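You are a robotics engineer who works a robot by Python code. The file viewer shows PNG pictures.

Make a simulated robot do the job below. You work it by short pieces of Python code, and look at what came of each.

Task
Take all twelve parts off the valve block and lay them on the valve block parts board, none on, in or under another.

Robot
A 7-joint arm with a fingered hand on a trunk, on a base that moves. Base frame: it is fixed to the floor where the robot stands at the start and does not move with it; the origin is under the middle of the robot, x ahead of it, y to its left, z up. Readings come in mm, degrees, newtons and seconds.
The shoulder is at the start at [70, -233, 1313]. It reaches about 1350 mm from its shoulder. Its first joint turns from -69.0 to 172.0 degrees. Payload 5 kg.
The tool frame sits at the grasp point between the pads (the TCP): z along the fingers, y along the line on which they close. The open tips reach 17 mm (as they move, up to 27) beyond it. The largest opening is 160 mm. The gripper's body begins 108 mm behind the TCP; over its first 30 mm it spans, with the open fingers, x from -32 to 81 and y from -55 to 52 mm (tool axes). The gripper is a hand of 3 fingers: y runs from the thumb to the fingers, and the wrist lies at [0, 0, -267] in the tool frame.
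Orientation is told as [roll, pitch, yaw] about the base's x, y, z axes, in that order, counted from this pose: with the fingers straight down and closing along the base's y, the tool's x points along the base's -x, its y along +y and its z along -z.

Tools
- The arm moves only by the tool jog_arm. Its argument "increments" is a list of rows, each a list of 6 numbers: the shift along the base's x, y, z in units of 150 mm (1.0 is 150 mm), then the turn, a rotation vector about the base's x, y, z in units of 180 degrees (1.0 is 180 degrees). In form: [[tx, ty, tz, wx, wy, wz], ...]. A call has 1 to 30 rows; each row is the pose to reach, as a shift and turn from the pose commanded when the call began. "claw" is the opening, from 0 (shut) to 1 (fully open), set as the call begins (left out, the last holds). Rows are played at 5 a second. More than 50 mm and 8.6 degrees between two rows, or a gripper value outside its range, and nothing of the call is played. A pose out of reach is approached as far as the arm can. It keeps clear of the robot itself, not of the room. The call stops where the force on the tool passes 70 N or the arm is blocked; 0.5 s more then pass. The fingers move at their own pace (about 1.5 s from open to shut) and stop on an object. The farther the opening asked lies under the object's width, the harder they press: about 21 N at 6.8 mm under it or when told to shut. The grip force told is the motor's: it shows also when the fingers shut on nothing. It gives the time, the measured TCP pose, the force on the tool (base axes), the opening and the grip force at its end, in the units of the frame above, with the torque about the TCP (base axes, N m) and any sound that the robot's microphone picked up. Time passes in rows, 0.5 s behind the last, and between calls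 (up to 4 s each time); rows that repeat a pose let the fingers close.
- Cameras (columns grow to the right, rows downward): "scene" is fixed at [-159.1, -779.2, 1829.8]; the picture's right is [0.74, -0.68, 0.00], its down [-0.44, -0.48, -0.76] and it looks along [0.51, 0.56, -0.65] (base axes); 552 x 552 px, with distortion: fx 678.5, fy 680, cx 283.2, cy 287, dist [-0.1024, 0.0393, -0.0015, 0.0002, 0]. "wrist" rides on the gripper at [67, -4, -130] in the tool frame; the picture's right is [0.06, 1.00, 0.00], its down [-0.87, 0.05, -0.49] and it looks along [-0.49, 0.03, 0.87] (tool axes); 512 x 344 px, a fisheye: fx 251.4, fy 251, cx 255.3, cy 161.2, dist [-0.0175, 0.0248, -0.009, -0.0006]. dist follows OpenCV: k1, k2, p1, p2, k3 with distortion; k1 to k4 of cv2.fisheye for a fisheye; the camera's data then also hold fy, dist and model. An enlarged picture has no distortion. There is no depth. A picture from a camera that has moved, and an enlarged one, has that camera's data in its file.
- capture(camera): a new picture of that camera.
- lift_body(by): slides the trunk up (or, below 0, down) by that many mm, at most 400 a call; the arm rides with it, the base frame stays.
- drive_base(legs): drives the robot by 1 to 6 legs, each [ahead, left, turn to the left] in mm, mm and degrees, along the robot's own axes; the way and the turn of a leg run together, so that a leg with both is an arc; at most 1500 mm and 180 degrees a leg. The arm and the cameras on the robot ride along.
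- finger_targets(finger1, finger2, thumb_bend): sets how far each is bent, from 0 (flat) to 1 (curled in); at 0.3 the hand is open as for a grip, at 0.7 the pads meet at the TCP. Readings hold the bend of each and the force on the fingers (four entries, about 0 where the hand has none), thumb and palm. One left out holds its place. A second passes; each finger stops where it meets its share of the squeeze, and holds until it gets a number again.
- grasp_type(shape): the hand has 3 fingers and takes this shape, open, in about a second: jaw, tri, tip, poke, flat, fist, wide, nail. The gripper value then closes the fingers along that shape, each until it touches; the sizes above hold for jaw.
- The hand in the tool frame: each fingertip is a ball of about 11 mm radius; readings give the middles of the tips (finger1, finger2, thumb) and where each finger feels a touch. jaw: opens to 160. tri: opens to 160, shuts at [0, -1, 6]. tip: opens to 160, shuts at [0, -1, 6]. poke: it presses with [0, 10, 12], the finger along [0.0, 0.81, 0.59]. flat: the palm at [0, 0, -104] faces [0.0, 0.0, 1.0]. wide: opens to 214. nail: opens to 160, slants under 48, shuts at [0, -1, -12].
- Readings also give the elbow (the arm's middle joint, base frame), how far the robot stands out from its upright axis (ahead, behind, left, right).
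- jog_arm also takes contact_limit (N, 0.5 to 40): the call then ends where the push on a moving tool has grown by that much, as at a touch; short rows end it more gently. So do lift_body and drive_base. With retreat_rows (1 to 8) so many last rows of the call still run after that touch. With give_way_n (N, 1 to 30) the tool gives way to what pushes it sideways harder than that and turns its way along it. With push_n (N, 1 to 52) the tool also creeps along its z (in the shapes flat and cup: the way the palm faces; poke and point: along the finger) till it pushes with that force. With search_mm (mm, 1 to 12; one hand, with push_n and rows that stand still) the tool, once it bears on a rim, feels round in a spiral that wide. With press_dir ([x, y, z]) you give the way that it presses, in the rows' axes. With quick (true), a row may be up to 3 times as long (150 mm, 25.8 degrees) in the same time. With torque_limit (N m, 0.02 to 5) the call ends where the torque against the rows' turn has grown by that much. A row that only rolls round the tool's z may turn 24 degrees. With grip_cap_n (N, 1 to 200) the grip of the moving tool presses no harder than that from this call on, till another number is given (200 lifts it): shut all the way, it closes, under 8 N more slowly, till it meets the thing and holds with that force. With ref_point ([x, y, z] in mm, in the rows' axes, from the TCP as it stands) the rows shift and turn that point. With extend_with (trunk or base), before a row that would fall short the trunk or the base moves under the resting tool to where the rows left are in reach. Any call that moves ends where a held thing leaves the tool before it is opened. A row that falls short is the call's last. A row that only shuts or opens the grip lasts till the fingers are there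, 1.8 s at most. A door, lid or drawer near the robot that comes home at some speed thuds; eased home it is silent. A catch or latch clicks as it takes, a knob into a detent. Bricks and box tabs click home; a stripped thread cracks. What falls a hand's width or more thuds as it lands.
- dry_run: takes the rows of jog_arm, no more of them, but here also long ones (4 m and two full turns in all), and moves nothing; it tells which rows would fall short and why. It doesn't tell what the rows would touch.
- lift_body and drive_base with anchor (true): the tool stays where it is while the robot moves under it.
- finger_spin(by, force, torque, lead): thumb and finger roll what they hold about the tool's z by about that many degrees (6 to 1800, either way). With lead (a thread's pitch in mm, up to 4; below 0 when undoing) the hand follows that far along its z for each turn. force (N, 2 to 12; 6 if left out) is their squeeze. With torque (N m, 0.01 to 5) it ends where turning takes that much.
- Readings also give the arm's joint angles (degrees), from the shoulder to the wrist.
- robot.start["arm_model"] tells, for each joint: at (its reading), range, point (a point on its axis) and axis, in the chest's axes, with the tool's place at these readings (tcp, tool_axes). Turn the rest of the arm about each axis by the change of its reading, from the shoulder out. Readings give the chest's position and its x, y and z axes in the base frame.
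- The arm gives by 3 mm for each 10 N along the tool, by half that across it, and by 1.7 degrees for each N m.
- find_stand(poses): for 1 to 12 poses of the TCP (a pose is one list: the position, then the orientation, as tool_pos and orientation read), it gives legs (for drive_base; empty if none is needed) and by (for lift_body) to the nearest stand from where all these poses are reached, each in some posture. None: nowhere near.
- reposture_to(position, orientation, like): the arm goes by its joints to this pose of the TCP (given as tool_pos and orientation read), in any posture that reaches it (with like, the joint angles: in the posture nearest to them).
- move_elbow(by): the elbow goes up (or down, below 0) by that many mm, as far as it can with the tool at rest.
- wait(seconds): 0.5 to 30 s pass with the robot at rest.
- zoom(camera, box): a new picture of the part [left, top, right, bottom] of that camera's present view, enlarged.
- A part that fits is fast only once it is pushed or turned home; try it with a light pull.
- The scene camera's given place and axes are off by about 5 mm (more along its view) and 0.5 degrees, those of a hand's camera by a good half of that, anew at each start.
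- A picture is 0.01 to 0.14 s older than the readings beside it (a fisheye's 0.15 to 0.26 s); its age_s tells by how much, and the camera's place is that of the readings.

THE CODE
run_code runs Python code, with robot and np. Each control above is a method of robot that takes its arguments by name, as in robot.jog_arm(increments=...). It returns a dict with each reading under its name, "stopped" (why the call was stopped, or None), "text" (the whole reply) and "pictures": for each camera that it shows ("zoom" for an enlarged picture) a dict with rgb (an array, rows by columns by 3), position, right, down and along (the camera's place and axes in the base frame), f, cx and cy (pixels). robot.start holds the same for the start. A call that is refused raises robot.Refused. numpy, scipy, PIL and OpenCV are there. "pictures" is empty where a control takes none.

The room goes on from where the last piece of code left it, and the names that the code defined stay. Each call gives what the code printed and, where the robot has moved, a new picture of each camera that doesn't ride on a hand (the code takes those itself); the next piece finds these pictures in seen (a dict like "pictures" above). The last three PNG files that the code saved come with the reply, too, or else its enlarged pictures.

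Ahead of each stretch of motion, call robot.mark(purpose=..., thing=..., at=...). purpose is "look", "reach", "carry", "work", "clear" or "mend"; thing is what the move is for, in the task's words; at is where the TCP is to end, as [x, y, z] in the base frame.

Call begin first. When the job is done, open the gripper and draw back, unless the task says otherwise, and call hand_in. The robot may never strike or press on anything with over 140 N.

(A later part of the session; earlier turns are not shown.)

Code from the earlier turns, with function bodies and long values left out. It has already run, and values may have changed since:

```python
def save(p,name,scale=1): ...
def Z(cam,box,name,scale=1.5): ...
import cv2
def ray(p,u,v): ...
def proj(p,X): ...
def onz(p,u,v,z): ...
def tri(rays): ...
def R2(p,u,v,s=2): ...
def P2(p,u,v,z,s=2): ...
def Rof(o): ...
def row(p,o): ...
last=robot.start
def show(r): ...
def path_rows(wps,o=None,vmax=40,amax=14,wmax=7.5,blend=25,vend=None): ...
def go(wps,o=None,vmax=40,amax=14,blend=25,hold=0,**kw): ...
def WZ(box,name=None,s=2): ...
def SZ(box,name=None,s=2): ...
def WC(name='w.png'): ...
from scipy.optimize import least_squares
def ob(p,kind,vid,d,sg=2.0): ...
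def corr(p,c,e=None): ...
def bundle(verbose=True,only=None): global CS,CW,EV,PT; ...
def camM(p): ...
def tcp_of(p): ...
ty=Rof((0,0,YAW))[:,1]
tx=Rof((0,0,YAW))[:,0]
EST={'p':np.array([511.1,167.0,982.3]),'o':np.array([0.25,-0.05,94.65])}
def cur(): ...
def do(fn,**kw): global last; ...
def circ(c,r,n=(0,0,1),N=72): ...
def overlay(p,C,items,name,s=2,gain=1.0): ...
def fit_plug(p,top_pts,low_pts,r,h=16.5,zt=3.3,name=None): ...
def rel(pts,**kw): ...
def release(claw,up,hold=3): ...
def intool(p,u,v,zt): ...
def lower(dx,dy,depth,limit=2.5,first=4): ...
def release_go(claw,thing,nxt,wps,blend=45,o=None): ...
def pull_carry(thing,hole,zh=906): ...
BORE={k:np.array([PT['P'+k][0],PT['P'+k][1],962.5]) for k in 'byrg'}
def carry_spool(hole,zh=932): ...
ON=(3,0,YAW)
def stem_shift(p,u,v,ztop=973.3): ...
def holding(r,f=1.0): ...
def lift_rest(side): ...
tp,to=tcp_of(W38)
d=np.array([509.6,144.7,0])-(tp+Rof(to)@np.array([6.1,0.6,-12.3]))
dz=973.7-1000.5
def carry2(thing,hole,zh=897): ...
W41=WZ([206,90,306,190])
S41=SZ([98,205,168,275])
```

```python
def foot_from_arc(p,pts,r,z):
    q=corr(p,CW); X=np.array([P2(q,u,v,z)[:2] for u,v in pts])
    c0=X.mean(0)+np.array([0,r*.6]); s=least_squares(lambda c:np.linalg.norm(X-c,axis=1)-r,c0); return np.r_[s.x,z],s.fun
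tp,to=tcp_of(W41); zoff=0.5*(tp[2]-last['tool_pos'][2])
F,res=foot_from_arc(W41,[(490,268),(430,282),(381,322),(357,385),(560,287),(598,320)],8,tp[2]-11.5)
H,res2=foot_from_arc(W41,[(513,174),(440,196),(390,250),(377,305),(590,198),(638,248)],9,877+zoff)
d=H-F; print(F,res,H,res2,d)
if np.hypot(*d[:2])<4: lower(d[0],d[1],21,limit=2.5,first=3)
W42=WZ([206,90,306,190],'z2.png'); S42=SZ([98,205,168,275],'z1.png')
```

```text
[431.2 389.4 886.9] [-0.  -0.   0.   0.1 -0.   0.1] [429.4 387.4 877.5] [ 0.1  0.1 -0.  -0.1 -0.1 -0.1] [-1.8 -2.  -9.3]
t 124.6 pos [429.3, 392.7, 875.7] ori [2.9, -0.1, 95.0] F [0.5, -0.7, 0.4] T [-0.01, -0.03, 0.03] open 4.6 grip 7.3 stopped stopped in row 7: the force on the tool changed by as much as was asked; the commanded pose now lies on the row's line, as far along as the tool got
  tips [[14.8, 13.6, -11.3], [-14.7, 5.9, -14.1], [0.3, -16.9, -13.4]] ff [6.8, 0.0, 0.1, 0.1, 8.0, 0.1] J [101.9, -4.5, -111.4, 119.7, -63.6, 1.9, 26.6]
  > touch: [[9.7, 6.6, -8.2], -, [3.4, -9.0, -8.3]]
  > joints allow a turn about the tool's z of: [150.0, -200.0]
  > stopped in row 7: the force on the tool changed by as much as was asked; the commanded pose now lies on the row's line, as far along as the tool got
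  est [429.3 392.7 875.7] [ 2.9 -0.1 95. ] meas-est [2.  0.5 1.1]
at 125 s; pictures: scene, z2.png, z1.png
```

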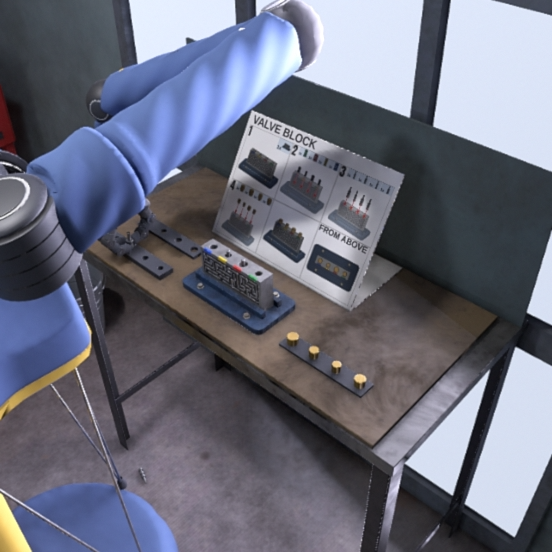

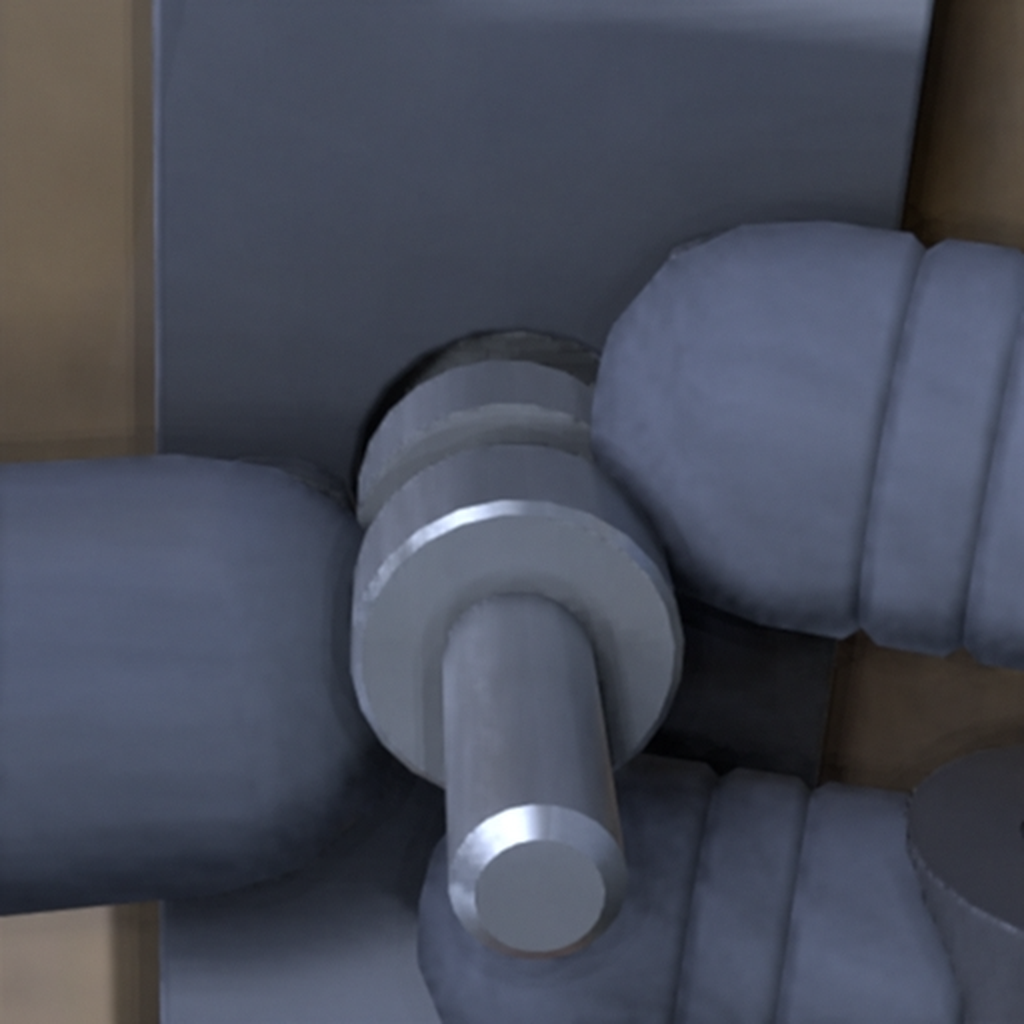

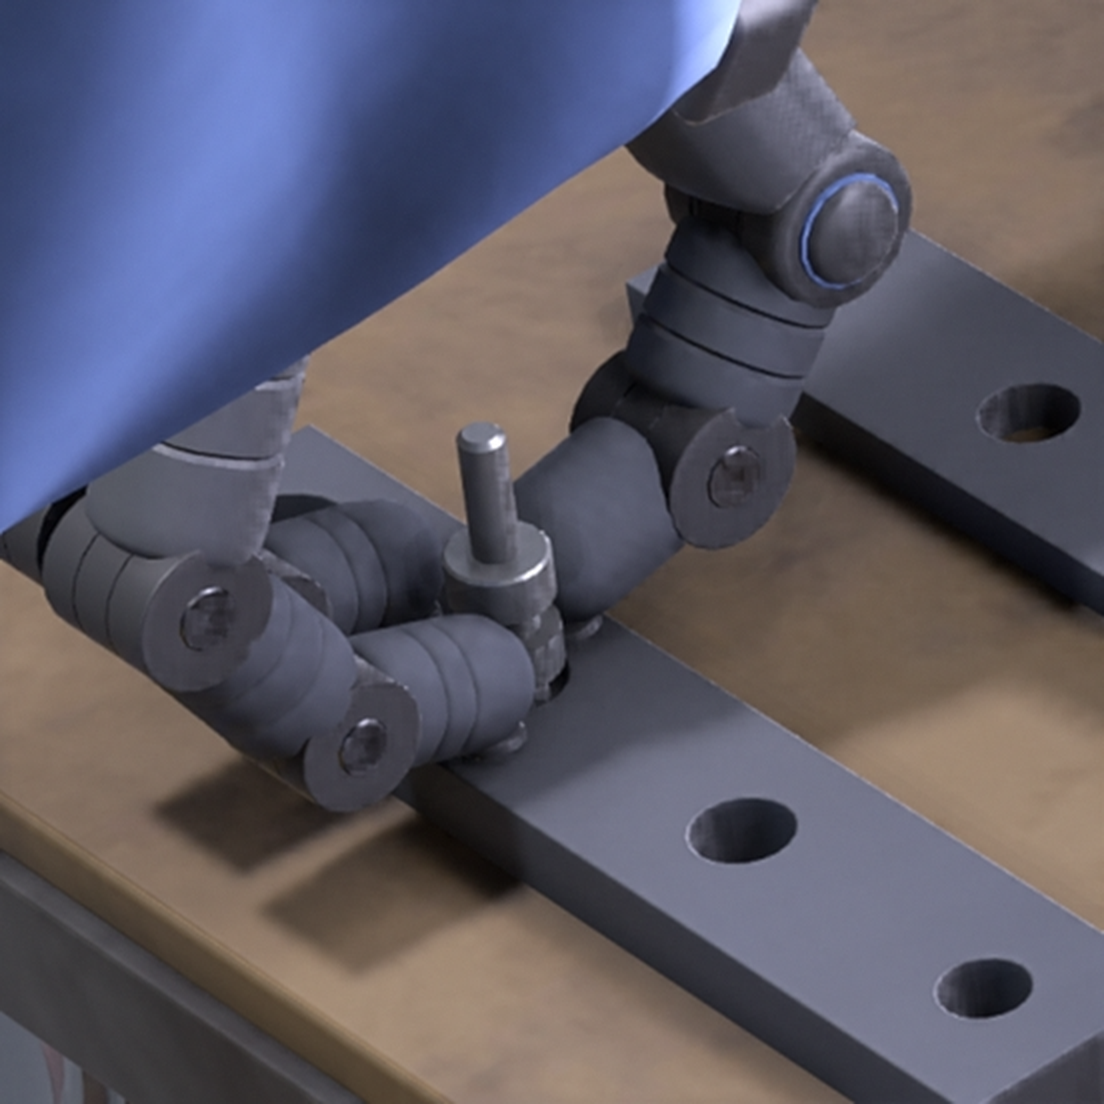

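```python
EST['p']=np.array([428.3,392.4,875.8]); EST['o']=np.array([2.9,-0.05,94.9])
robot.mark(purpose='clear',thing='blue spool',at=[428,392,932])
do(robot.jog_arm,increments=[[0,0,z/150,0,0,0] for z in (0.4,0.6,0.8,6,20,38,56)],claw=0.15)
def stem_hover(k):
    G=BORE[k]-Rof(ON)@np.array([7.0,0,-12])+[0,0.5,0]; G[2]=978; return G
G=stem_hover('y')
robot.mark(purpose='reach',thing='yellow spool',at=[float(G[0]),float(G[1]),960.5])
go([(440,370,990),G+[-5,40,28],G],o=ON,claw=0.11,blend=45)
W43=WZ([196,80,316,200],'z2.png'); print(tcp_of(W43)); SZ([98,195,210,307],'z1.png')
```

```text
t 127.3 pos [427.8, 391.4, 929.8] ori [2.9, -0.1, 95.0] F [-0.4, 0.2, 0.1] T [0.02, -0.02, 0.01] open 24.0 grip 0.0 stopped None
  tips [[15.0, 22.5, -10.4], [-14.8, 23.0, -11.7], [0.6, -24.8, -12.0]] ff [0.0, 0.0, 0.0, 0.0, 0.1, 0.1] J [105.5, -3.0, -107.0, 121.8, -65.5, 6.3, 28.1]
  > joints allow a turn about the tool's z of: [140.0, -200.0]
  est [428.2 392.1 931.2] [ 2.9 -0.1 94.9] meas-est [-0.5 -1.  -2. ]
t 129.7 pos [511.5, 126.0, 975.6] ori [2.9, -0.3, 95.1] F [0.0, 0.1, 0.2] T [-0.02, 0.01, 0.01] open 18.3 grip 0.1 stopped None
  tips [[15.2, 19.8, -12.4], [-15.1, 18.8, -11.9], [0.6, -20.9, -14.0]] ff [0.1, 0.0, 0.0, 0.0, 0.0, 0.1] J [111.7, 28.4, -113.3, 133.1, -67.6, 8.1, 6.6]
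  > joints allow a turn about the tool's z of: [160.0, -180.0]
  est [510.9 126.8 977.3] [ 3.  -0.1 94.8] meas-est [ 0.9 -1.2 -2.4]
(array([513.4, 125.8, 976.5]), array([ 2.7, -0.3, 95. ]))
at 130 s; pictures: scene, z2.png, z1.png
```

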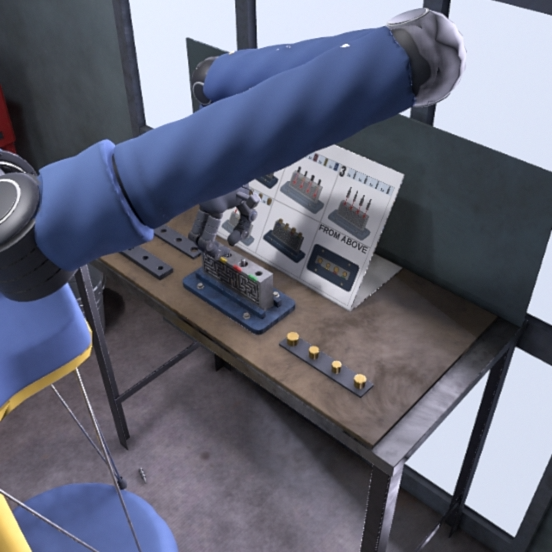

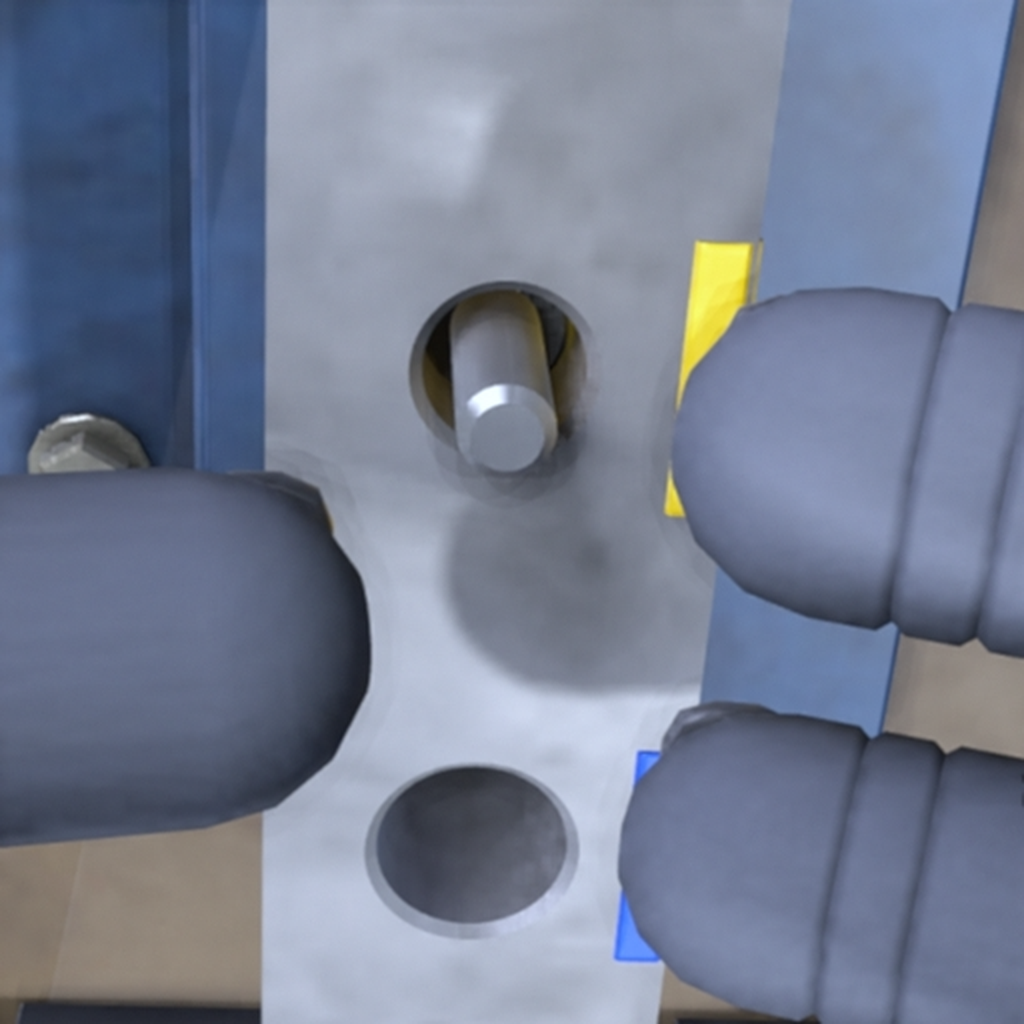

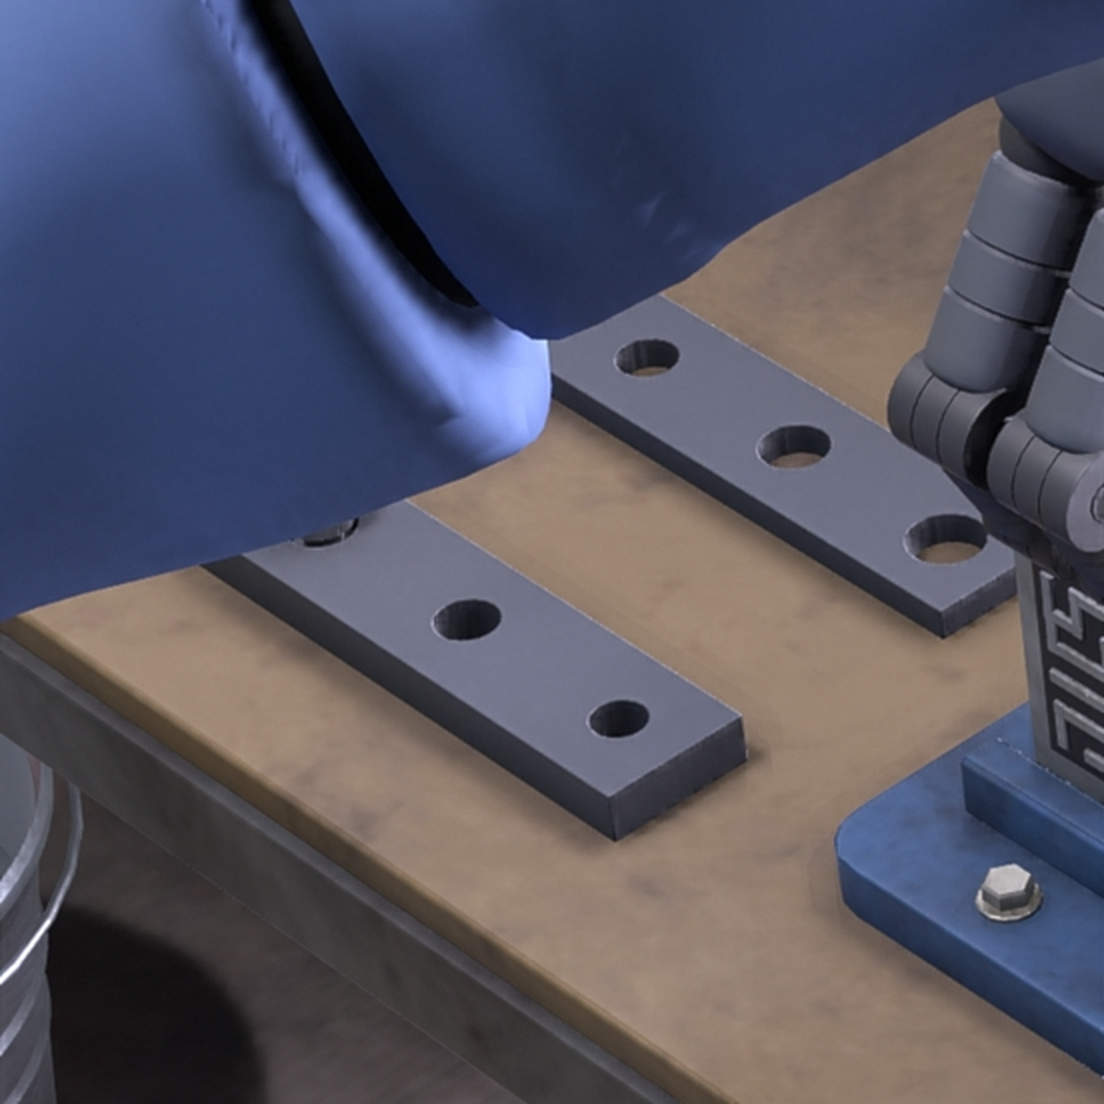

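```python
def track(p_old,u,v,box,half=45):
    p=WZ(box); a=p_old['rgb']; x,y=int(u/2),int(v/2); h=half//2+8
    t=a[y-h:y+h,x-h:x+h]; m=cv2.matchTemplate(p['rgb'],t,cv2.TM_CCOEFF_NORMED); _,mv,_,ml=cv2.minMaxLoc(m)
    du,dv=(ml[0]-(x-h))*2,(ml[1]-(y-h))*2; print('moved px',du,dv,round(mv,2)); return p,u+du,v+dv
p,u,v=track(W43,505,429,[196,80,316,200])
d=stem_shift(p,u,v)
lower(d[0],d[1],-d[2]+2.5,limit=2.0,first=3)
W44=WZ([216,100,296,180],'z1.png')
```

```text
moved px 0 0 1.0
stem [514.3 118.2 973.8] shift [  0.1  -1.6 -14.7]
t 131.6 pos [511.4, 126.2, 962.3] ori [2.8, -0.2, 95.0] F [-0.1, 0.0, 0.4] T [0.04, -0.01, -0.03] open 18.4 grip 0.1 stopped stopped in row 6: the force on the tool changed by as much as was asked; the commanded pose now lies on the row's line, as far along as the tool got
  tips [[15.2, 19.8, -12.4], [-15.1, 18.8, -11.9], [-0.3, -21.2, -13.0]] ff [0.0, 0.1, 0.1, 0.0, 0.6, 0.1] J [110.3, 28.1, -113.8, 132.9, -67.5, 6.4, 6.5]
  > touch: [-, -, [0.9, -18.4, -2.5]]
  > joints allow a turn about the tool's z of: [160.0, -180.0]
  > stopped in row 6: the force on the tool changed by as much as was asked; the commanded pose now lies on the row's line, as far along as the tool got
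  est [511.4 126.2 962.3] [ 2.8 -0.2 95. ] meas-est [0.4 1.  3.5]
at 132 s; pictures: scene, z1.png
```

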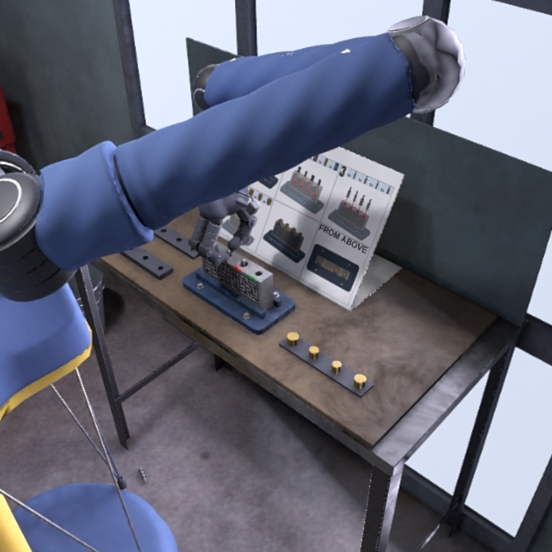

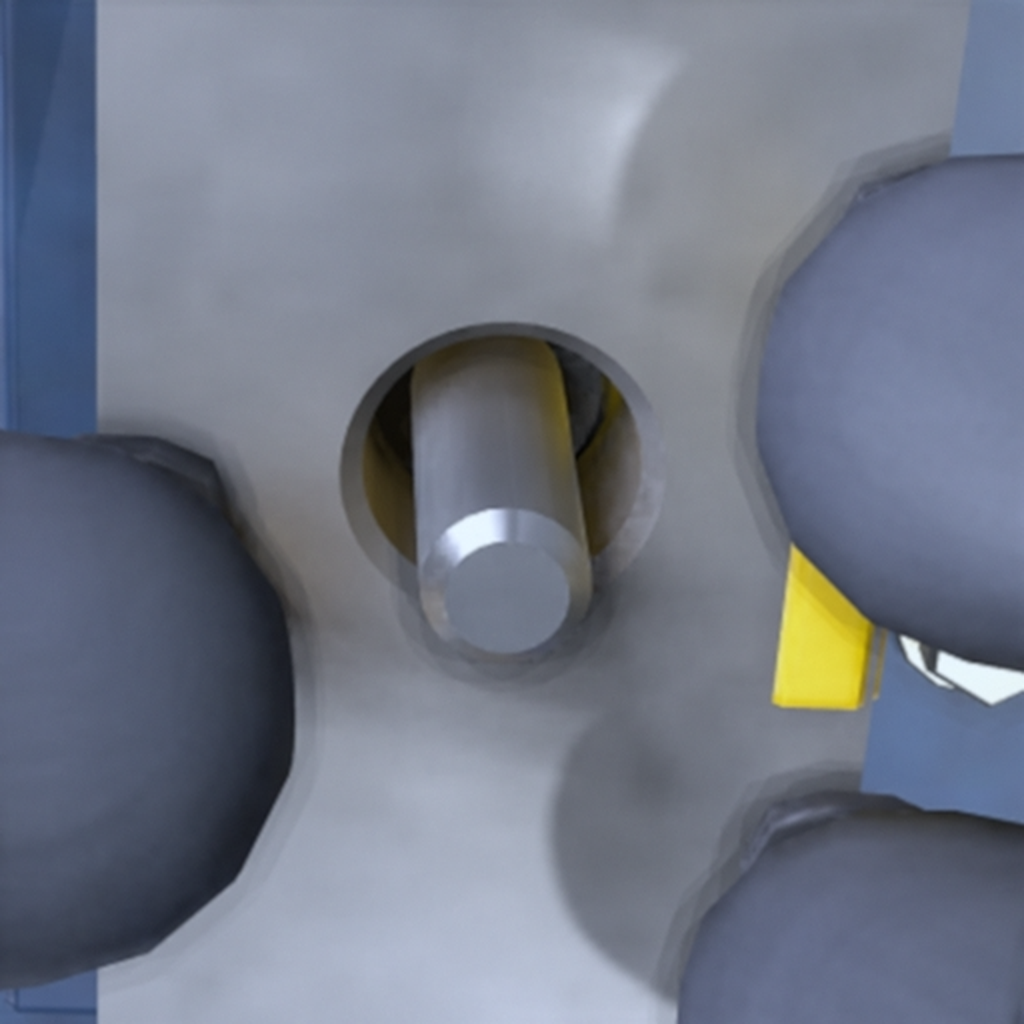

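```python
EST['p']=np.array([511.4,125.6,961.2])
s=-1.7*tx
rel([s+[0,0,0.2]]*2)
r=do(robot.jog_arm,increments=[[0]*6]*4,claw=0.0,grip_cap_n=6,push_n=2)
W45=WZ([216,100,296,180],'z1.png')
```

```text
t 132.1 pos [511.3, 129.1, 961.4] ori [2.8, -0.2, 95.0] F [0.2, -1.4, 1.8] T [0.01, -0.06, -0.03] open 18.4 grip 0.1 stopped None
  tips [[15.2, 19.8, -12.4], [-15.1, 18.8, -11.9], [-0.3, -21.2, -13.0]] ff [0.1, 0.0, 0.1, 0.0, 2.3, 0.0] J [110.2, 27.8, -113.8, 132.8, -67.6, 6.4, 6.7]
  > touch: [-, -, [0.1, -17.6, -1.7]]
  > joints allow a turn about the tool's z of: [160.0, -180.0]
  est [511.3 127.8 961.4] [ 2.8 -0.2 95. ] meas-est [ 0.   1.8 -0. ]
t 134.2 pos [511.2, 128.9, 961.6] ori [2.8, -0.2, 95.0] F [-0.3, 1.1, 1.7] T [-0.01, 0.02, 0.02] open 0.0 grip 5.7 stopped None
  tips [[14.5, 10.4, -10.9], [-15.6, 7.1, -13.1], [0.1, -11.7, -12.4]] ff [4.6, 0.1, 0.1, 0.0, 5.6, 0.1] J [110.2, 27.9, -113.7, 132.8, -67.6, 6.4, 6.7]
  > mean force: [0.4, -0.06, 1.63]
  > touch: [[9.8, 3.5, -6.3], -, [5.4, -5.1, -5.2]]
  > joints allow a turn about the tool's z of: [160.0, -180.0]
  est [511.2 128.9 961.6] [ 2.8 -0.2 95. ] meas-est [-0.1  1.1  0.2]
at 134 s; pictures: scene, z1.png
```

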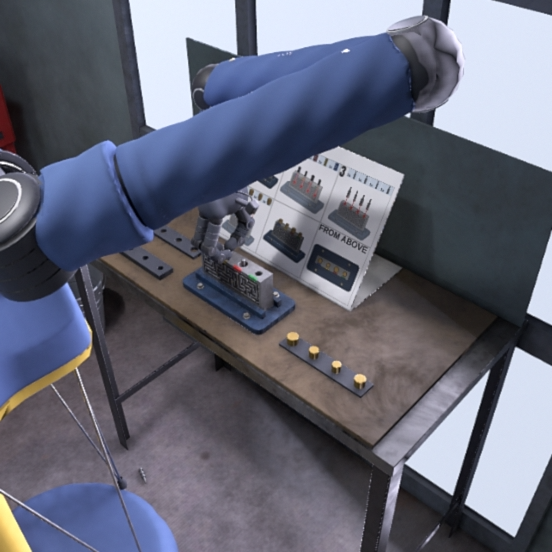

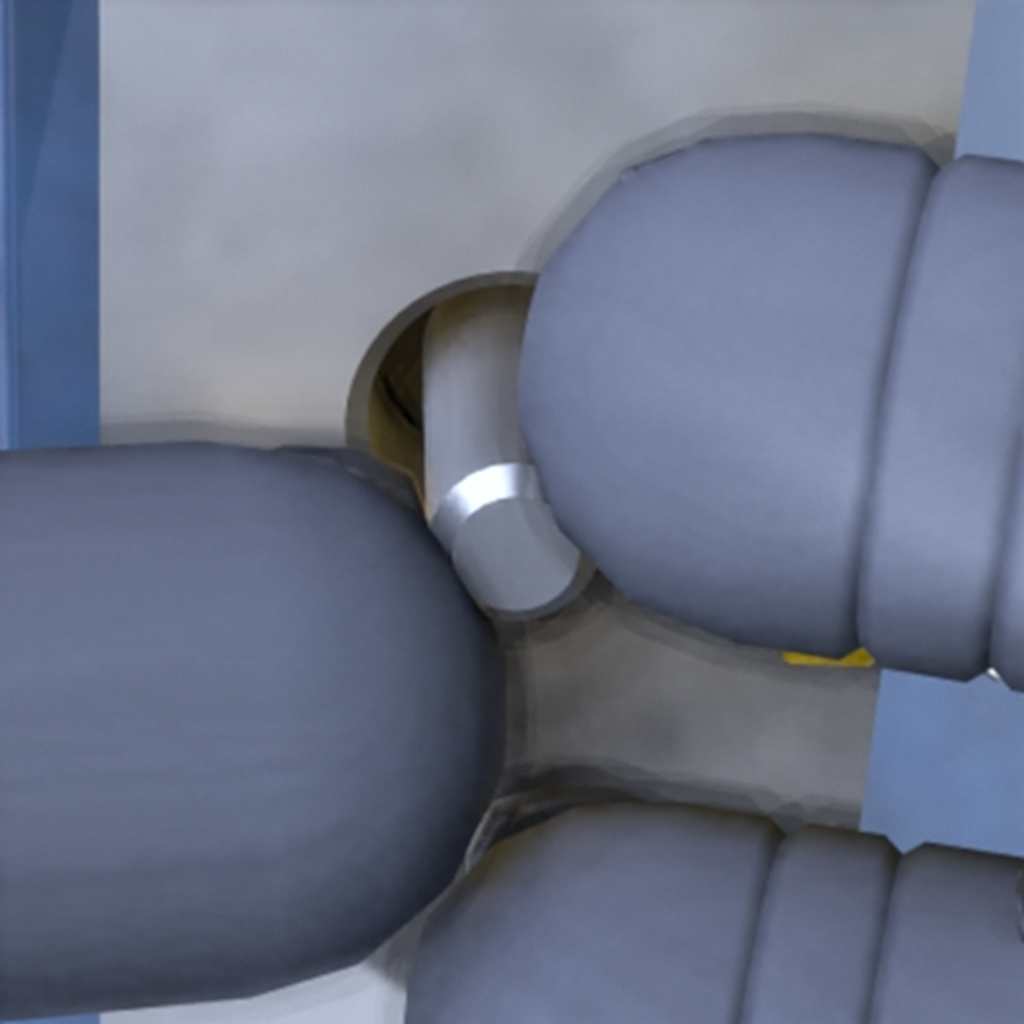

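```python
def lift_rest(side,dist=22):
    r=rel([(0,0,z) for z in (3,8,13,18,23,28,33,38,43,48,51.5)],contact_limit=8)
    if r['stopped'] or not holding(r): return r
    s=side*tx*dist
    return rel([s*.15,s*.38,s*.62,s*.85,s+[0,0,-1],s+[0,0,-2.5],s+[0,0,-4],s+[0,0,-5.5],s+[0,0,-7]],contact_limit=1.5)
p=cur()[0]-21*tx
robot.mark(purpose='carry',thing='yellow spool',at=[float(p[0]),float(p[1]),1008.5])
lift_rest(-1,21)
W46=WZ([206,80,306,180],'z2.png'); S46=SZ([185,200,255,270],'z1.png')
```

```text
t 136.9 pos [511.4, 126.0, 1010.9] ori [2.8, -0.1, 95.0] F [0.3, -0.5, -0.1] T [0.0, -0.02, -0.03] open 0.0 grip 5.8 stopped None
  tips [[14.5, 10.4, -10.9], [-15.6, 7.1, -13.1], [0.1, -11.7, -12.4]] ff [3.8, 0.0, 0.0, 0.0, 4.0, 0.1] J [114.4, 28.9, -111.1, 133.6, -68.8, 12.0, 7.3]
  > touch: [[9.4, 3.0, -7.1], -, [7.0, -3.7, -6.9]]
  > joints allow a turn about the tool's z of: [160.0, -180.0]
  est [ 511.3  128.  1012.4] [ 2.8 -0.2 95. ] meas-est [ 0.2 -2.9 -2.2]
t 139.2 pos [509.3, 148.9, 1006.3] ori [2.8, -0.2, 95.0] F [-0.5, 0.1, -1.1] T [-0.01, -0.02, -0.01] open 0.0 grip 6.2 stopped stopped in row 9: the force on the tool changed by as much as was asked; the commanded pose now lies on the row's line, as far along as the tool got
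  tips [[14.5, 10.4, -10.9], [-15.6, 7.1, -13.1], [0.1, -11.7, -12.4]] ff [4.4, 0.0, 0.0, 0.0, 4.5, 0.0] J [113.4, 26.5, -110.2, 132.9, -68.7, 11.7, 9.1]
  > touch: [[8.9, 3.0, -5.3], -, [6.7, -3.8, -5.6]]
  > joints allow a turn about the tool's z of: [160.0, -180.0]
  > stopped in row 9: the force on the tool changed by as much as was asked; the commanded pose now lies on the row's line, as far along as the tool got
  est [ 509.3  148.9 1006.3] [ 2.8 -0.2 95. ] meas-est [-0.2 -0.1  0.9]
at 139 s; pictures: scene, z2.png, z1.png
```

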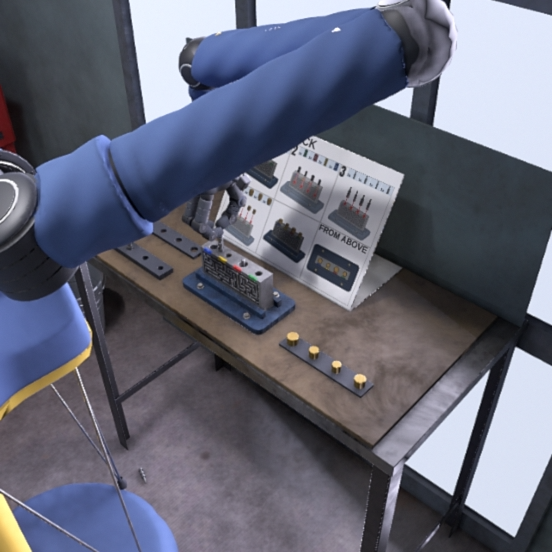

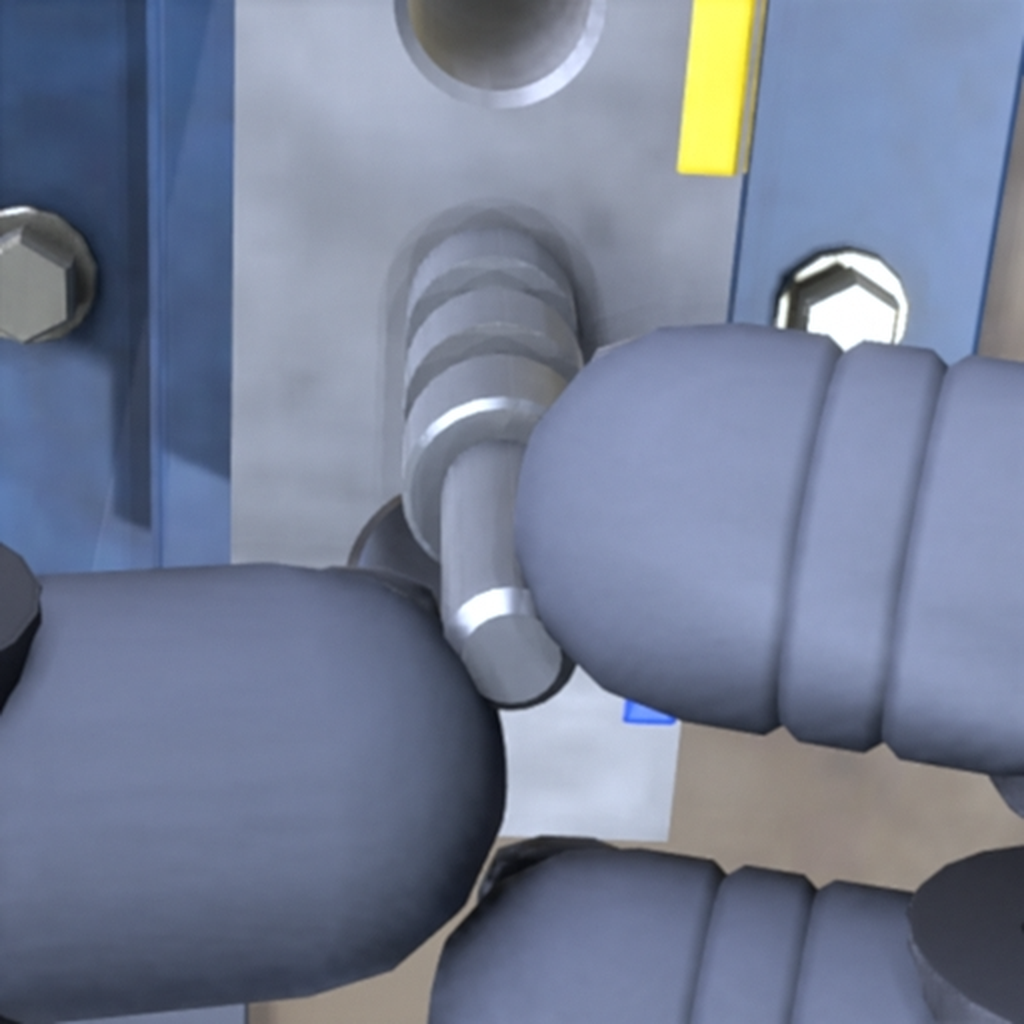

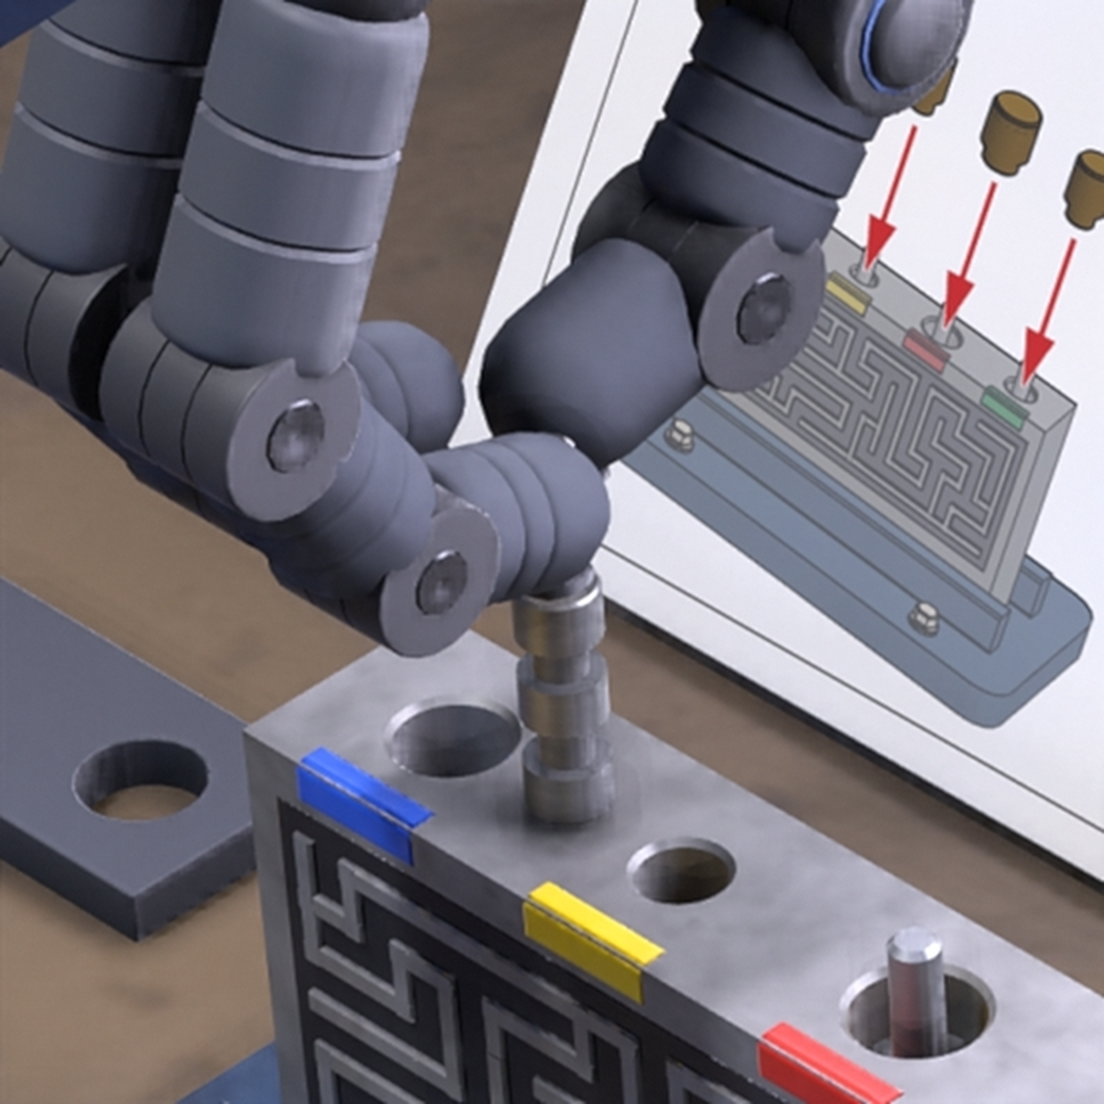

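```python
def tilt(p,top,arc,r,L=58.0,ztop=12):
    tp,to=tcp_of(p); T=P2(corr(p,CW),*top,tp[2]+ztop)
    F,res=foot_from_arc(p,arc,r,tp[2]+ztop-L); print('top',T,'foot',F,res,'tilt deg',np.degrees((T-F)[:2]/L)); return T,F
T,F=tilt(W46,(510,648),[(490,227),(440,243),(410,282),(545,246),(572,285)],6)
overlay(S46,CS,[([[509.8,142,z] for z in np.arange(963,1022,2)],'red')],'z1.png')
```

```text
top [ 511.2  142.9 1018.9] foot [510.1 142.6 960.9] [-0.1  0.   0.2 -0.   0.2] tilt deg [1.1 0.3]
at 139 s; pictures: z1.png
```

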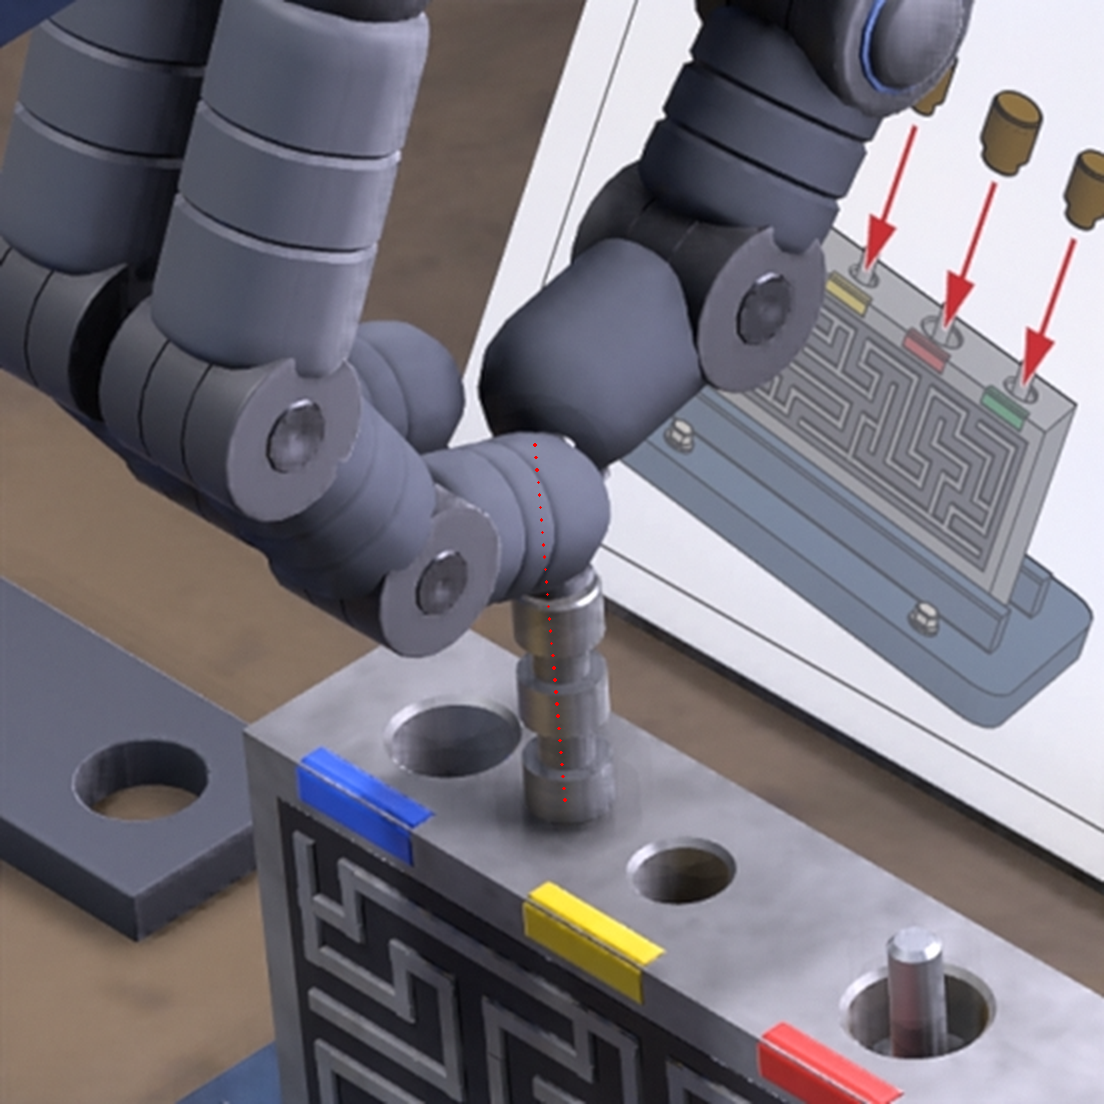

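```python
def regrip_down(thing,F,p,claw,z=973.0):
    tp,to=tcp_of(p)
    d=F-(tp+Rof(to)@np.array([6.1,0.6,-12.3])); dz=z-0.5*(tp[2]+last['tool_pos'][2]); print(d[:2],dz)
    c=cur()[0]; robot.mark(purpose='reach',thing=thing,at=[float(c[0]+d[0]),float(c[1]+d[1]),z])
    return rel([(0,0,0)]+[(d[0],d[1],dz*f) for f in (.04,.16,.36,.58,.8,.94,1)],claw=claw)
regrip_down('yellow spool',F,W46,0.11)
W47=WZ([206,90,306,190],'z2.png'); S47=SZ([185,205,255,275],'z1.png')
```

```text
[-0.7 -0. ] -33.59519384374266
t 142.2 pos [508.1, 149.0, 973.3] ori [2.8, -0.2, 95.0] F [-0.7, 0.4, -0.1] T [0.02, 0.05, -0.01] open 16.4 grip 0.1 stopped None
  tips [[15.8, 18.8, -12.2], [-14.7, 18.8, -12.2], [-0.2, -20.9, -12.5]] ff [0.1, 0.0, 0.2, 0.0, 0.0, 0.1] J [110.4, 25.9, -111.6, 132.5, -68.3, 8.0, 8.9]
  > joints allow a turn about the tool's z of: [160.0, -180.0]
  est [508.5 148.9 972.9] [ 2.8 -0.2 95. ] meas-est [-0.5  0.1  0.6]
at 142 s; pictures: scene, z2.png, z1.png
```

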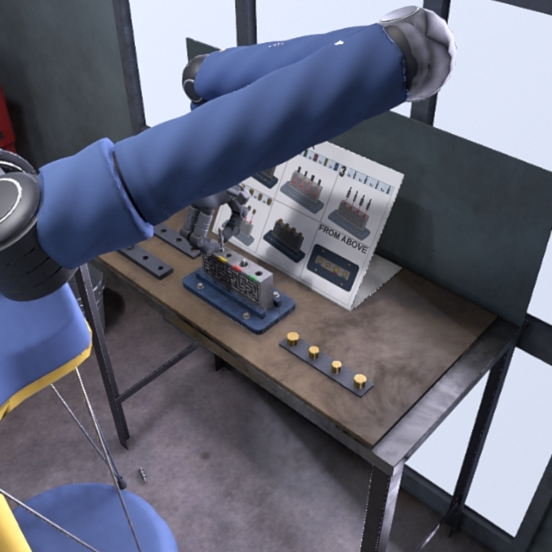

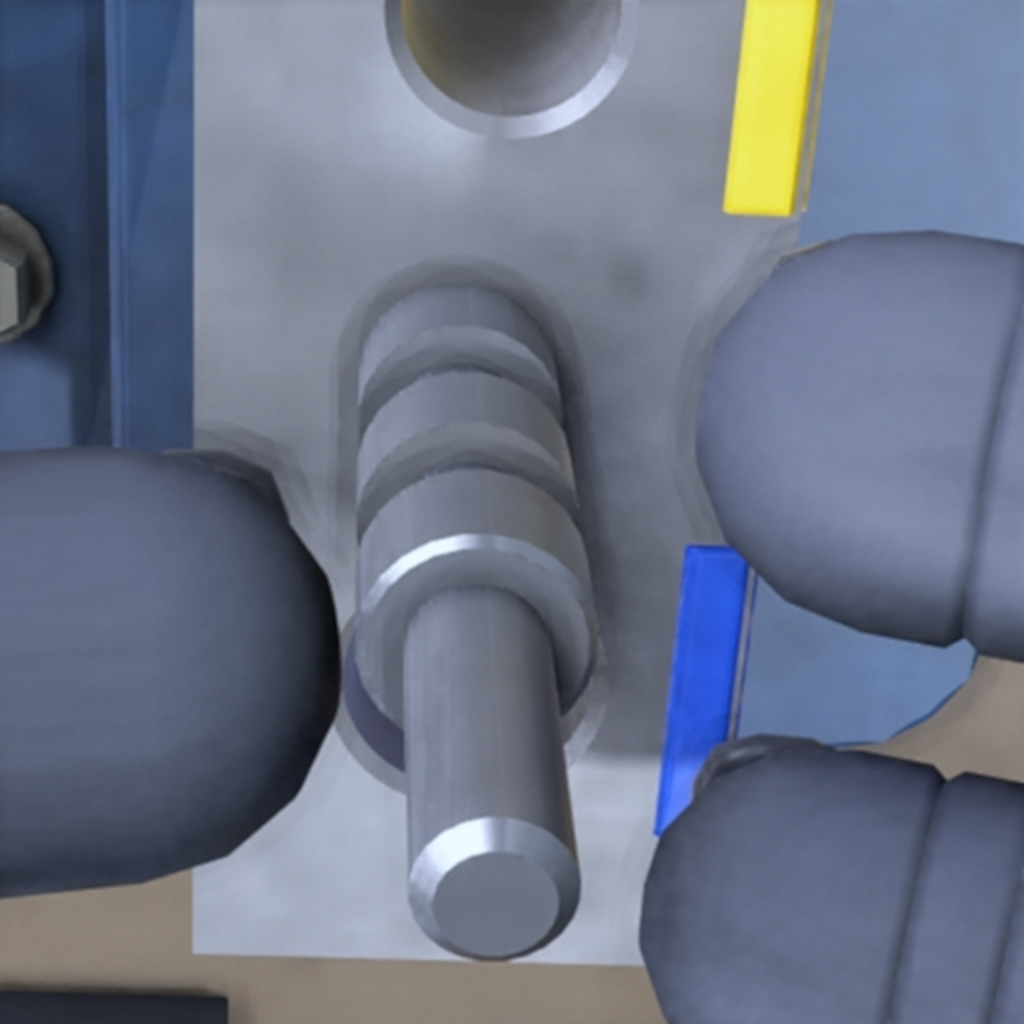

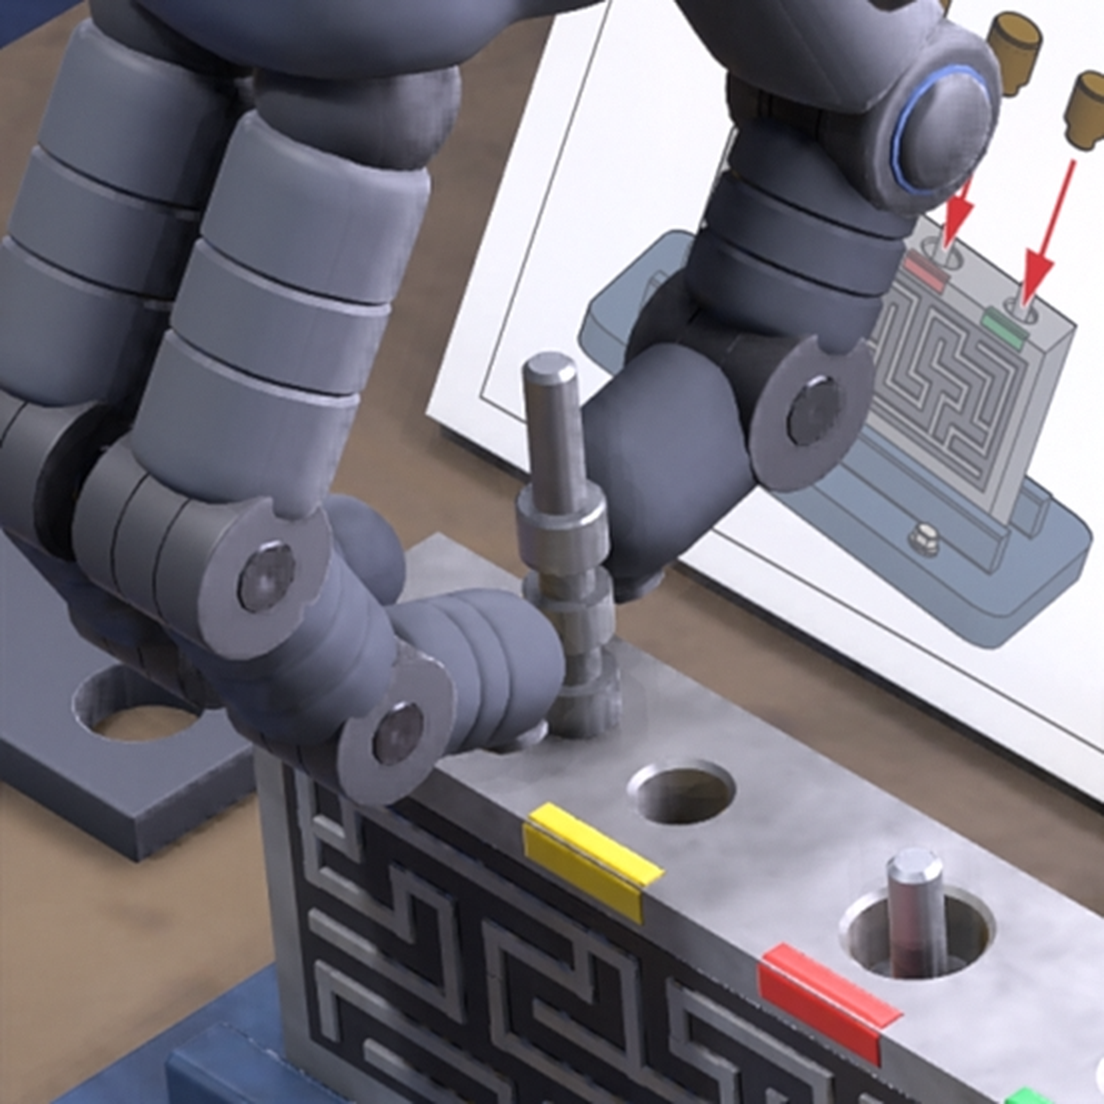

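```python
s=-2.0*ty
rel([s,s])
r=do(robot.jog_arm,increments=[[0]*6]*3,claw=0.0,grip_cap_n=7.5)
W48=WZ([206,90,306,190],'z3.png')
if holding(r,3): carry2('yellow spool','F0')
W49=WZ([206,90,306,190]); print(tcp_of(W49))
overlay(W49,CW,[(circ(PT['F0'],7),'red')],'z2.png',gain=1.3)
S49=SZ([120,220,190,290]); overlay(S49,CS,[(circ(PT['F0'],7),'red')],'z1.png',gain=1.5)
```

```text
t 142.7 pos [510.1, 147.8, 974.4] ori [2.8, -0.2, 95.0] F [-0.5, 0.5, 0.1] T [0.04, 0.02, -0.01] open 16.4 grip 0.0 stopped None
  tips [[15.8, 18.8, -12.2], [-14.7, 18.8, -12.2], [-0.2, -20.9, -12.5]] ff [0.1, 0.0, 0.0, 0.1, 0.1, 0.0] J [110.4, 26.0, -111.7, 132.2, -68.3, 8.0, 8.4]
  > joints allow a turn about the tool's z of: [160.0, -180.0]
  est [510.3 148.7 973.3] [ 2.8 -0.2 95. ] meas-est [-0.3 -1.3  1.5]
t 144.2 pos [509.9, 147.9, 974.3] ori [2.8, -0.2, 95.0] F [-0.6, 0.5, 0.6] T [0.01, 0.01, 0.01] open 2.2 grip 3.5 stopped None
  tips [[15.3, 12.9, -10.6], [-14.4, 7.8, -12.4], [0.1, -13.8, -12.7]] ff [4.1, 0.0, 0.0, 0.1, 4.2, 0.0] J [110.4, 26.0, -111.7, 132.2, -68.3, 8.0, 8.5]
  > mean force: [0.12, -0.03, 0.28]
  > touch: [[10.2, 5.6, -9.4], -, [4.7, -4.2, -8.4]]
  > joints allow a turn about the tool's z of: [160.0, -180.0]
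  est [510.2 148.5 973.6] [ 2.8 -0.2 95. ] meas-est [-0.4 -0.8  1. ]
t 145.5 pos [511.3, 150.5, 996.5] ori [2.8, -0.2, 95.0] F [0.3, -0.1, -0.8] T [-0.01, -0.03, -0.01] open 2.3 grip 3.2 stopped None
  tips [[14.9, 11.5, -10.4], [-14.9, 9.1, -13.1], [0.1, -13.8, -12.7]] ff [3.1, 0.1, 0.0, 0.0, 3.1, 0.0] J [112.4, 26.2, -110.9, 132.4, -68.4, 10.4, 8.8]
  > touch: [[10.0, 5.1, -11.0], -, [3.5, -5.5, -9.4]]
  > joints allow a turn about the tool's z of: [160.0, -180.0]
  est [510.5 149.1 995.2] [ 2.8 -0.2 95. ] meas-est [1.1 2.  1.9]
t 147.9 pos [440.1, 285.4, 898.0] ori [3.1, 0.2, 94.5] F [-0.5, -0.3, -0.9] T [0.01, 0.02, 0.04] open 2.6 grip 3.6 stopped None
  tips [[14.9, 11.5, -10.4], [-14.9, 9.1, -13.1], [0.1, -13.8, -12.7]] ff [3.9, 0.0, 0.0, 0.1, 4.0, 0.1] J [102.5, 7.4, -111.3, 128.8, -66.0, 0.5, 23.8]
  > touch: [[9.6, 4.6, -9.0], -, [3.2, -5.2, -10.5]]
  > joints allow a turn about the tool's z of: [150.0, -200.0]
  est [438.8 285.  897.3] [ 3.   0.1 94.6] meas-est [1.8 0.6 1. ]
(array([440.6, 285.7, 898.8]), array([ 3. ,  0.1, 94.5]))
at 148 s; pictures: scene, z3.png, z2.png, z1.png
```

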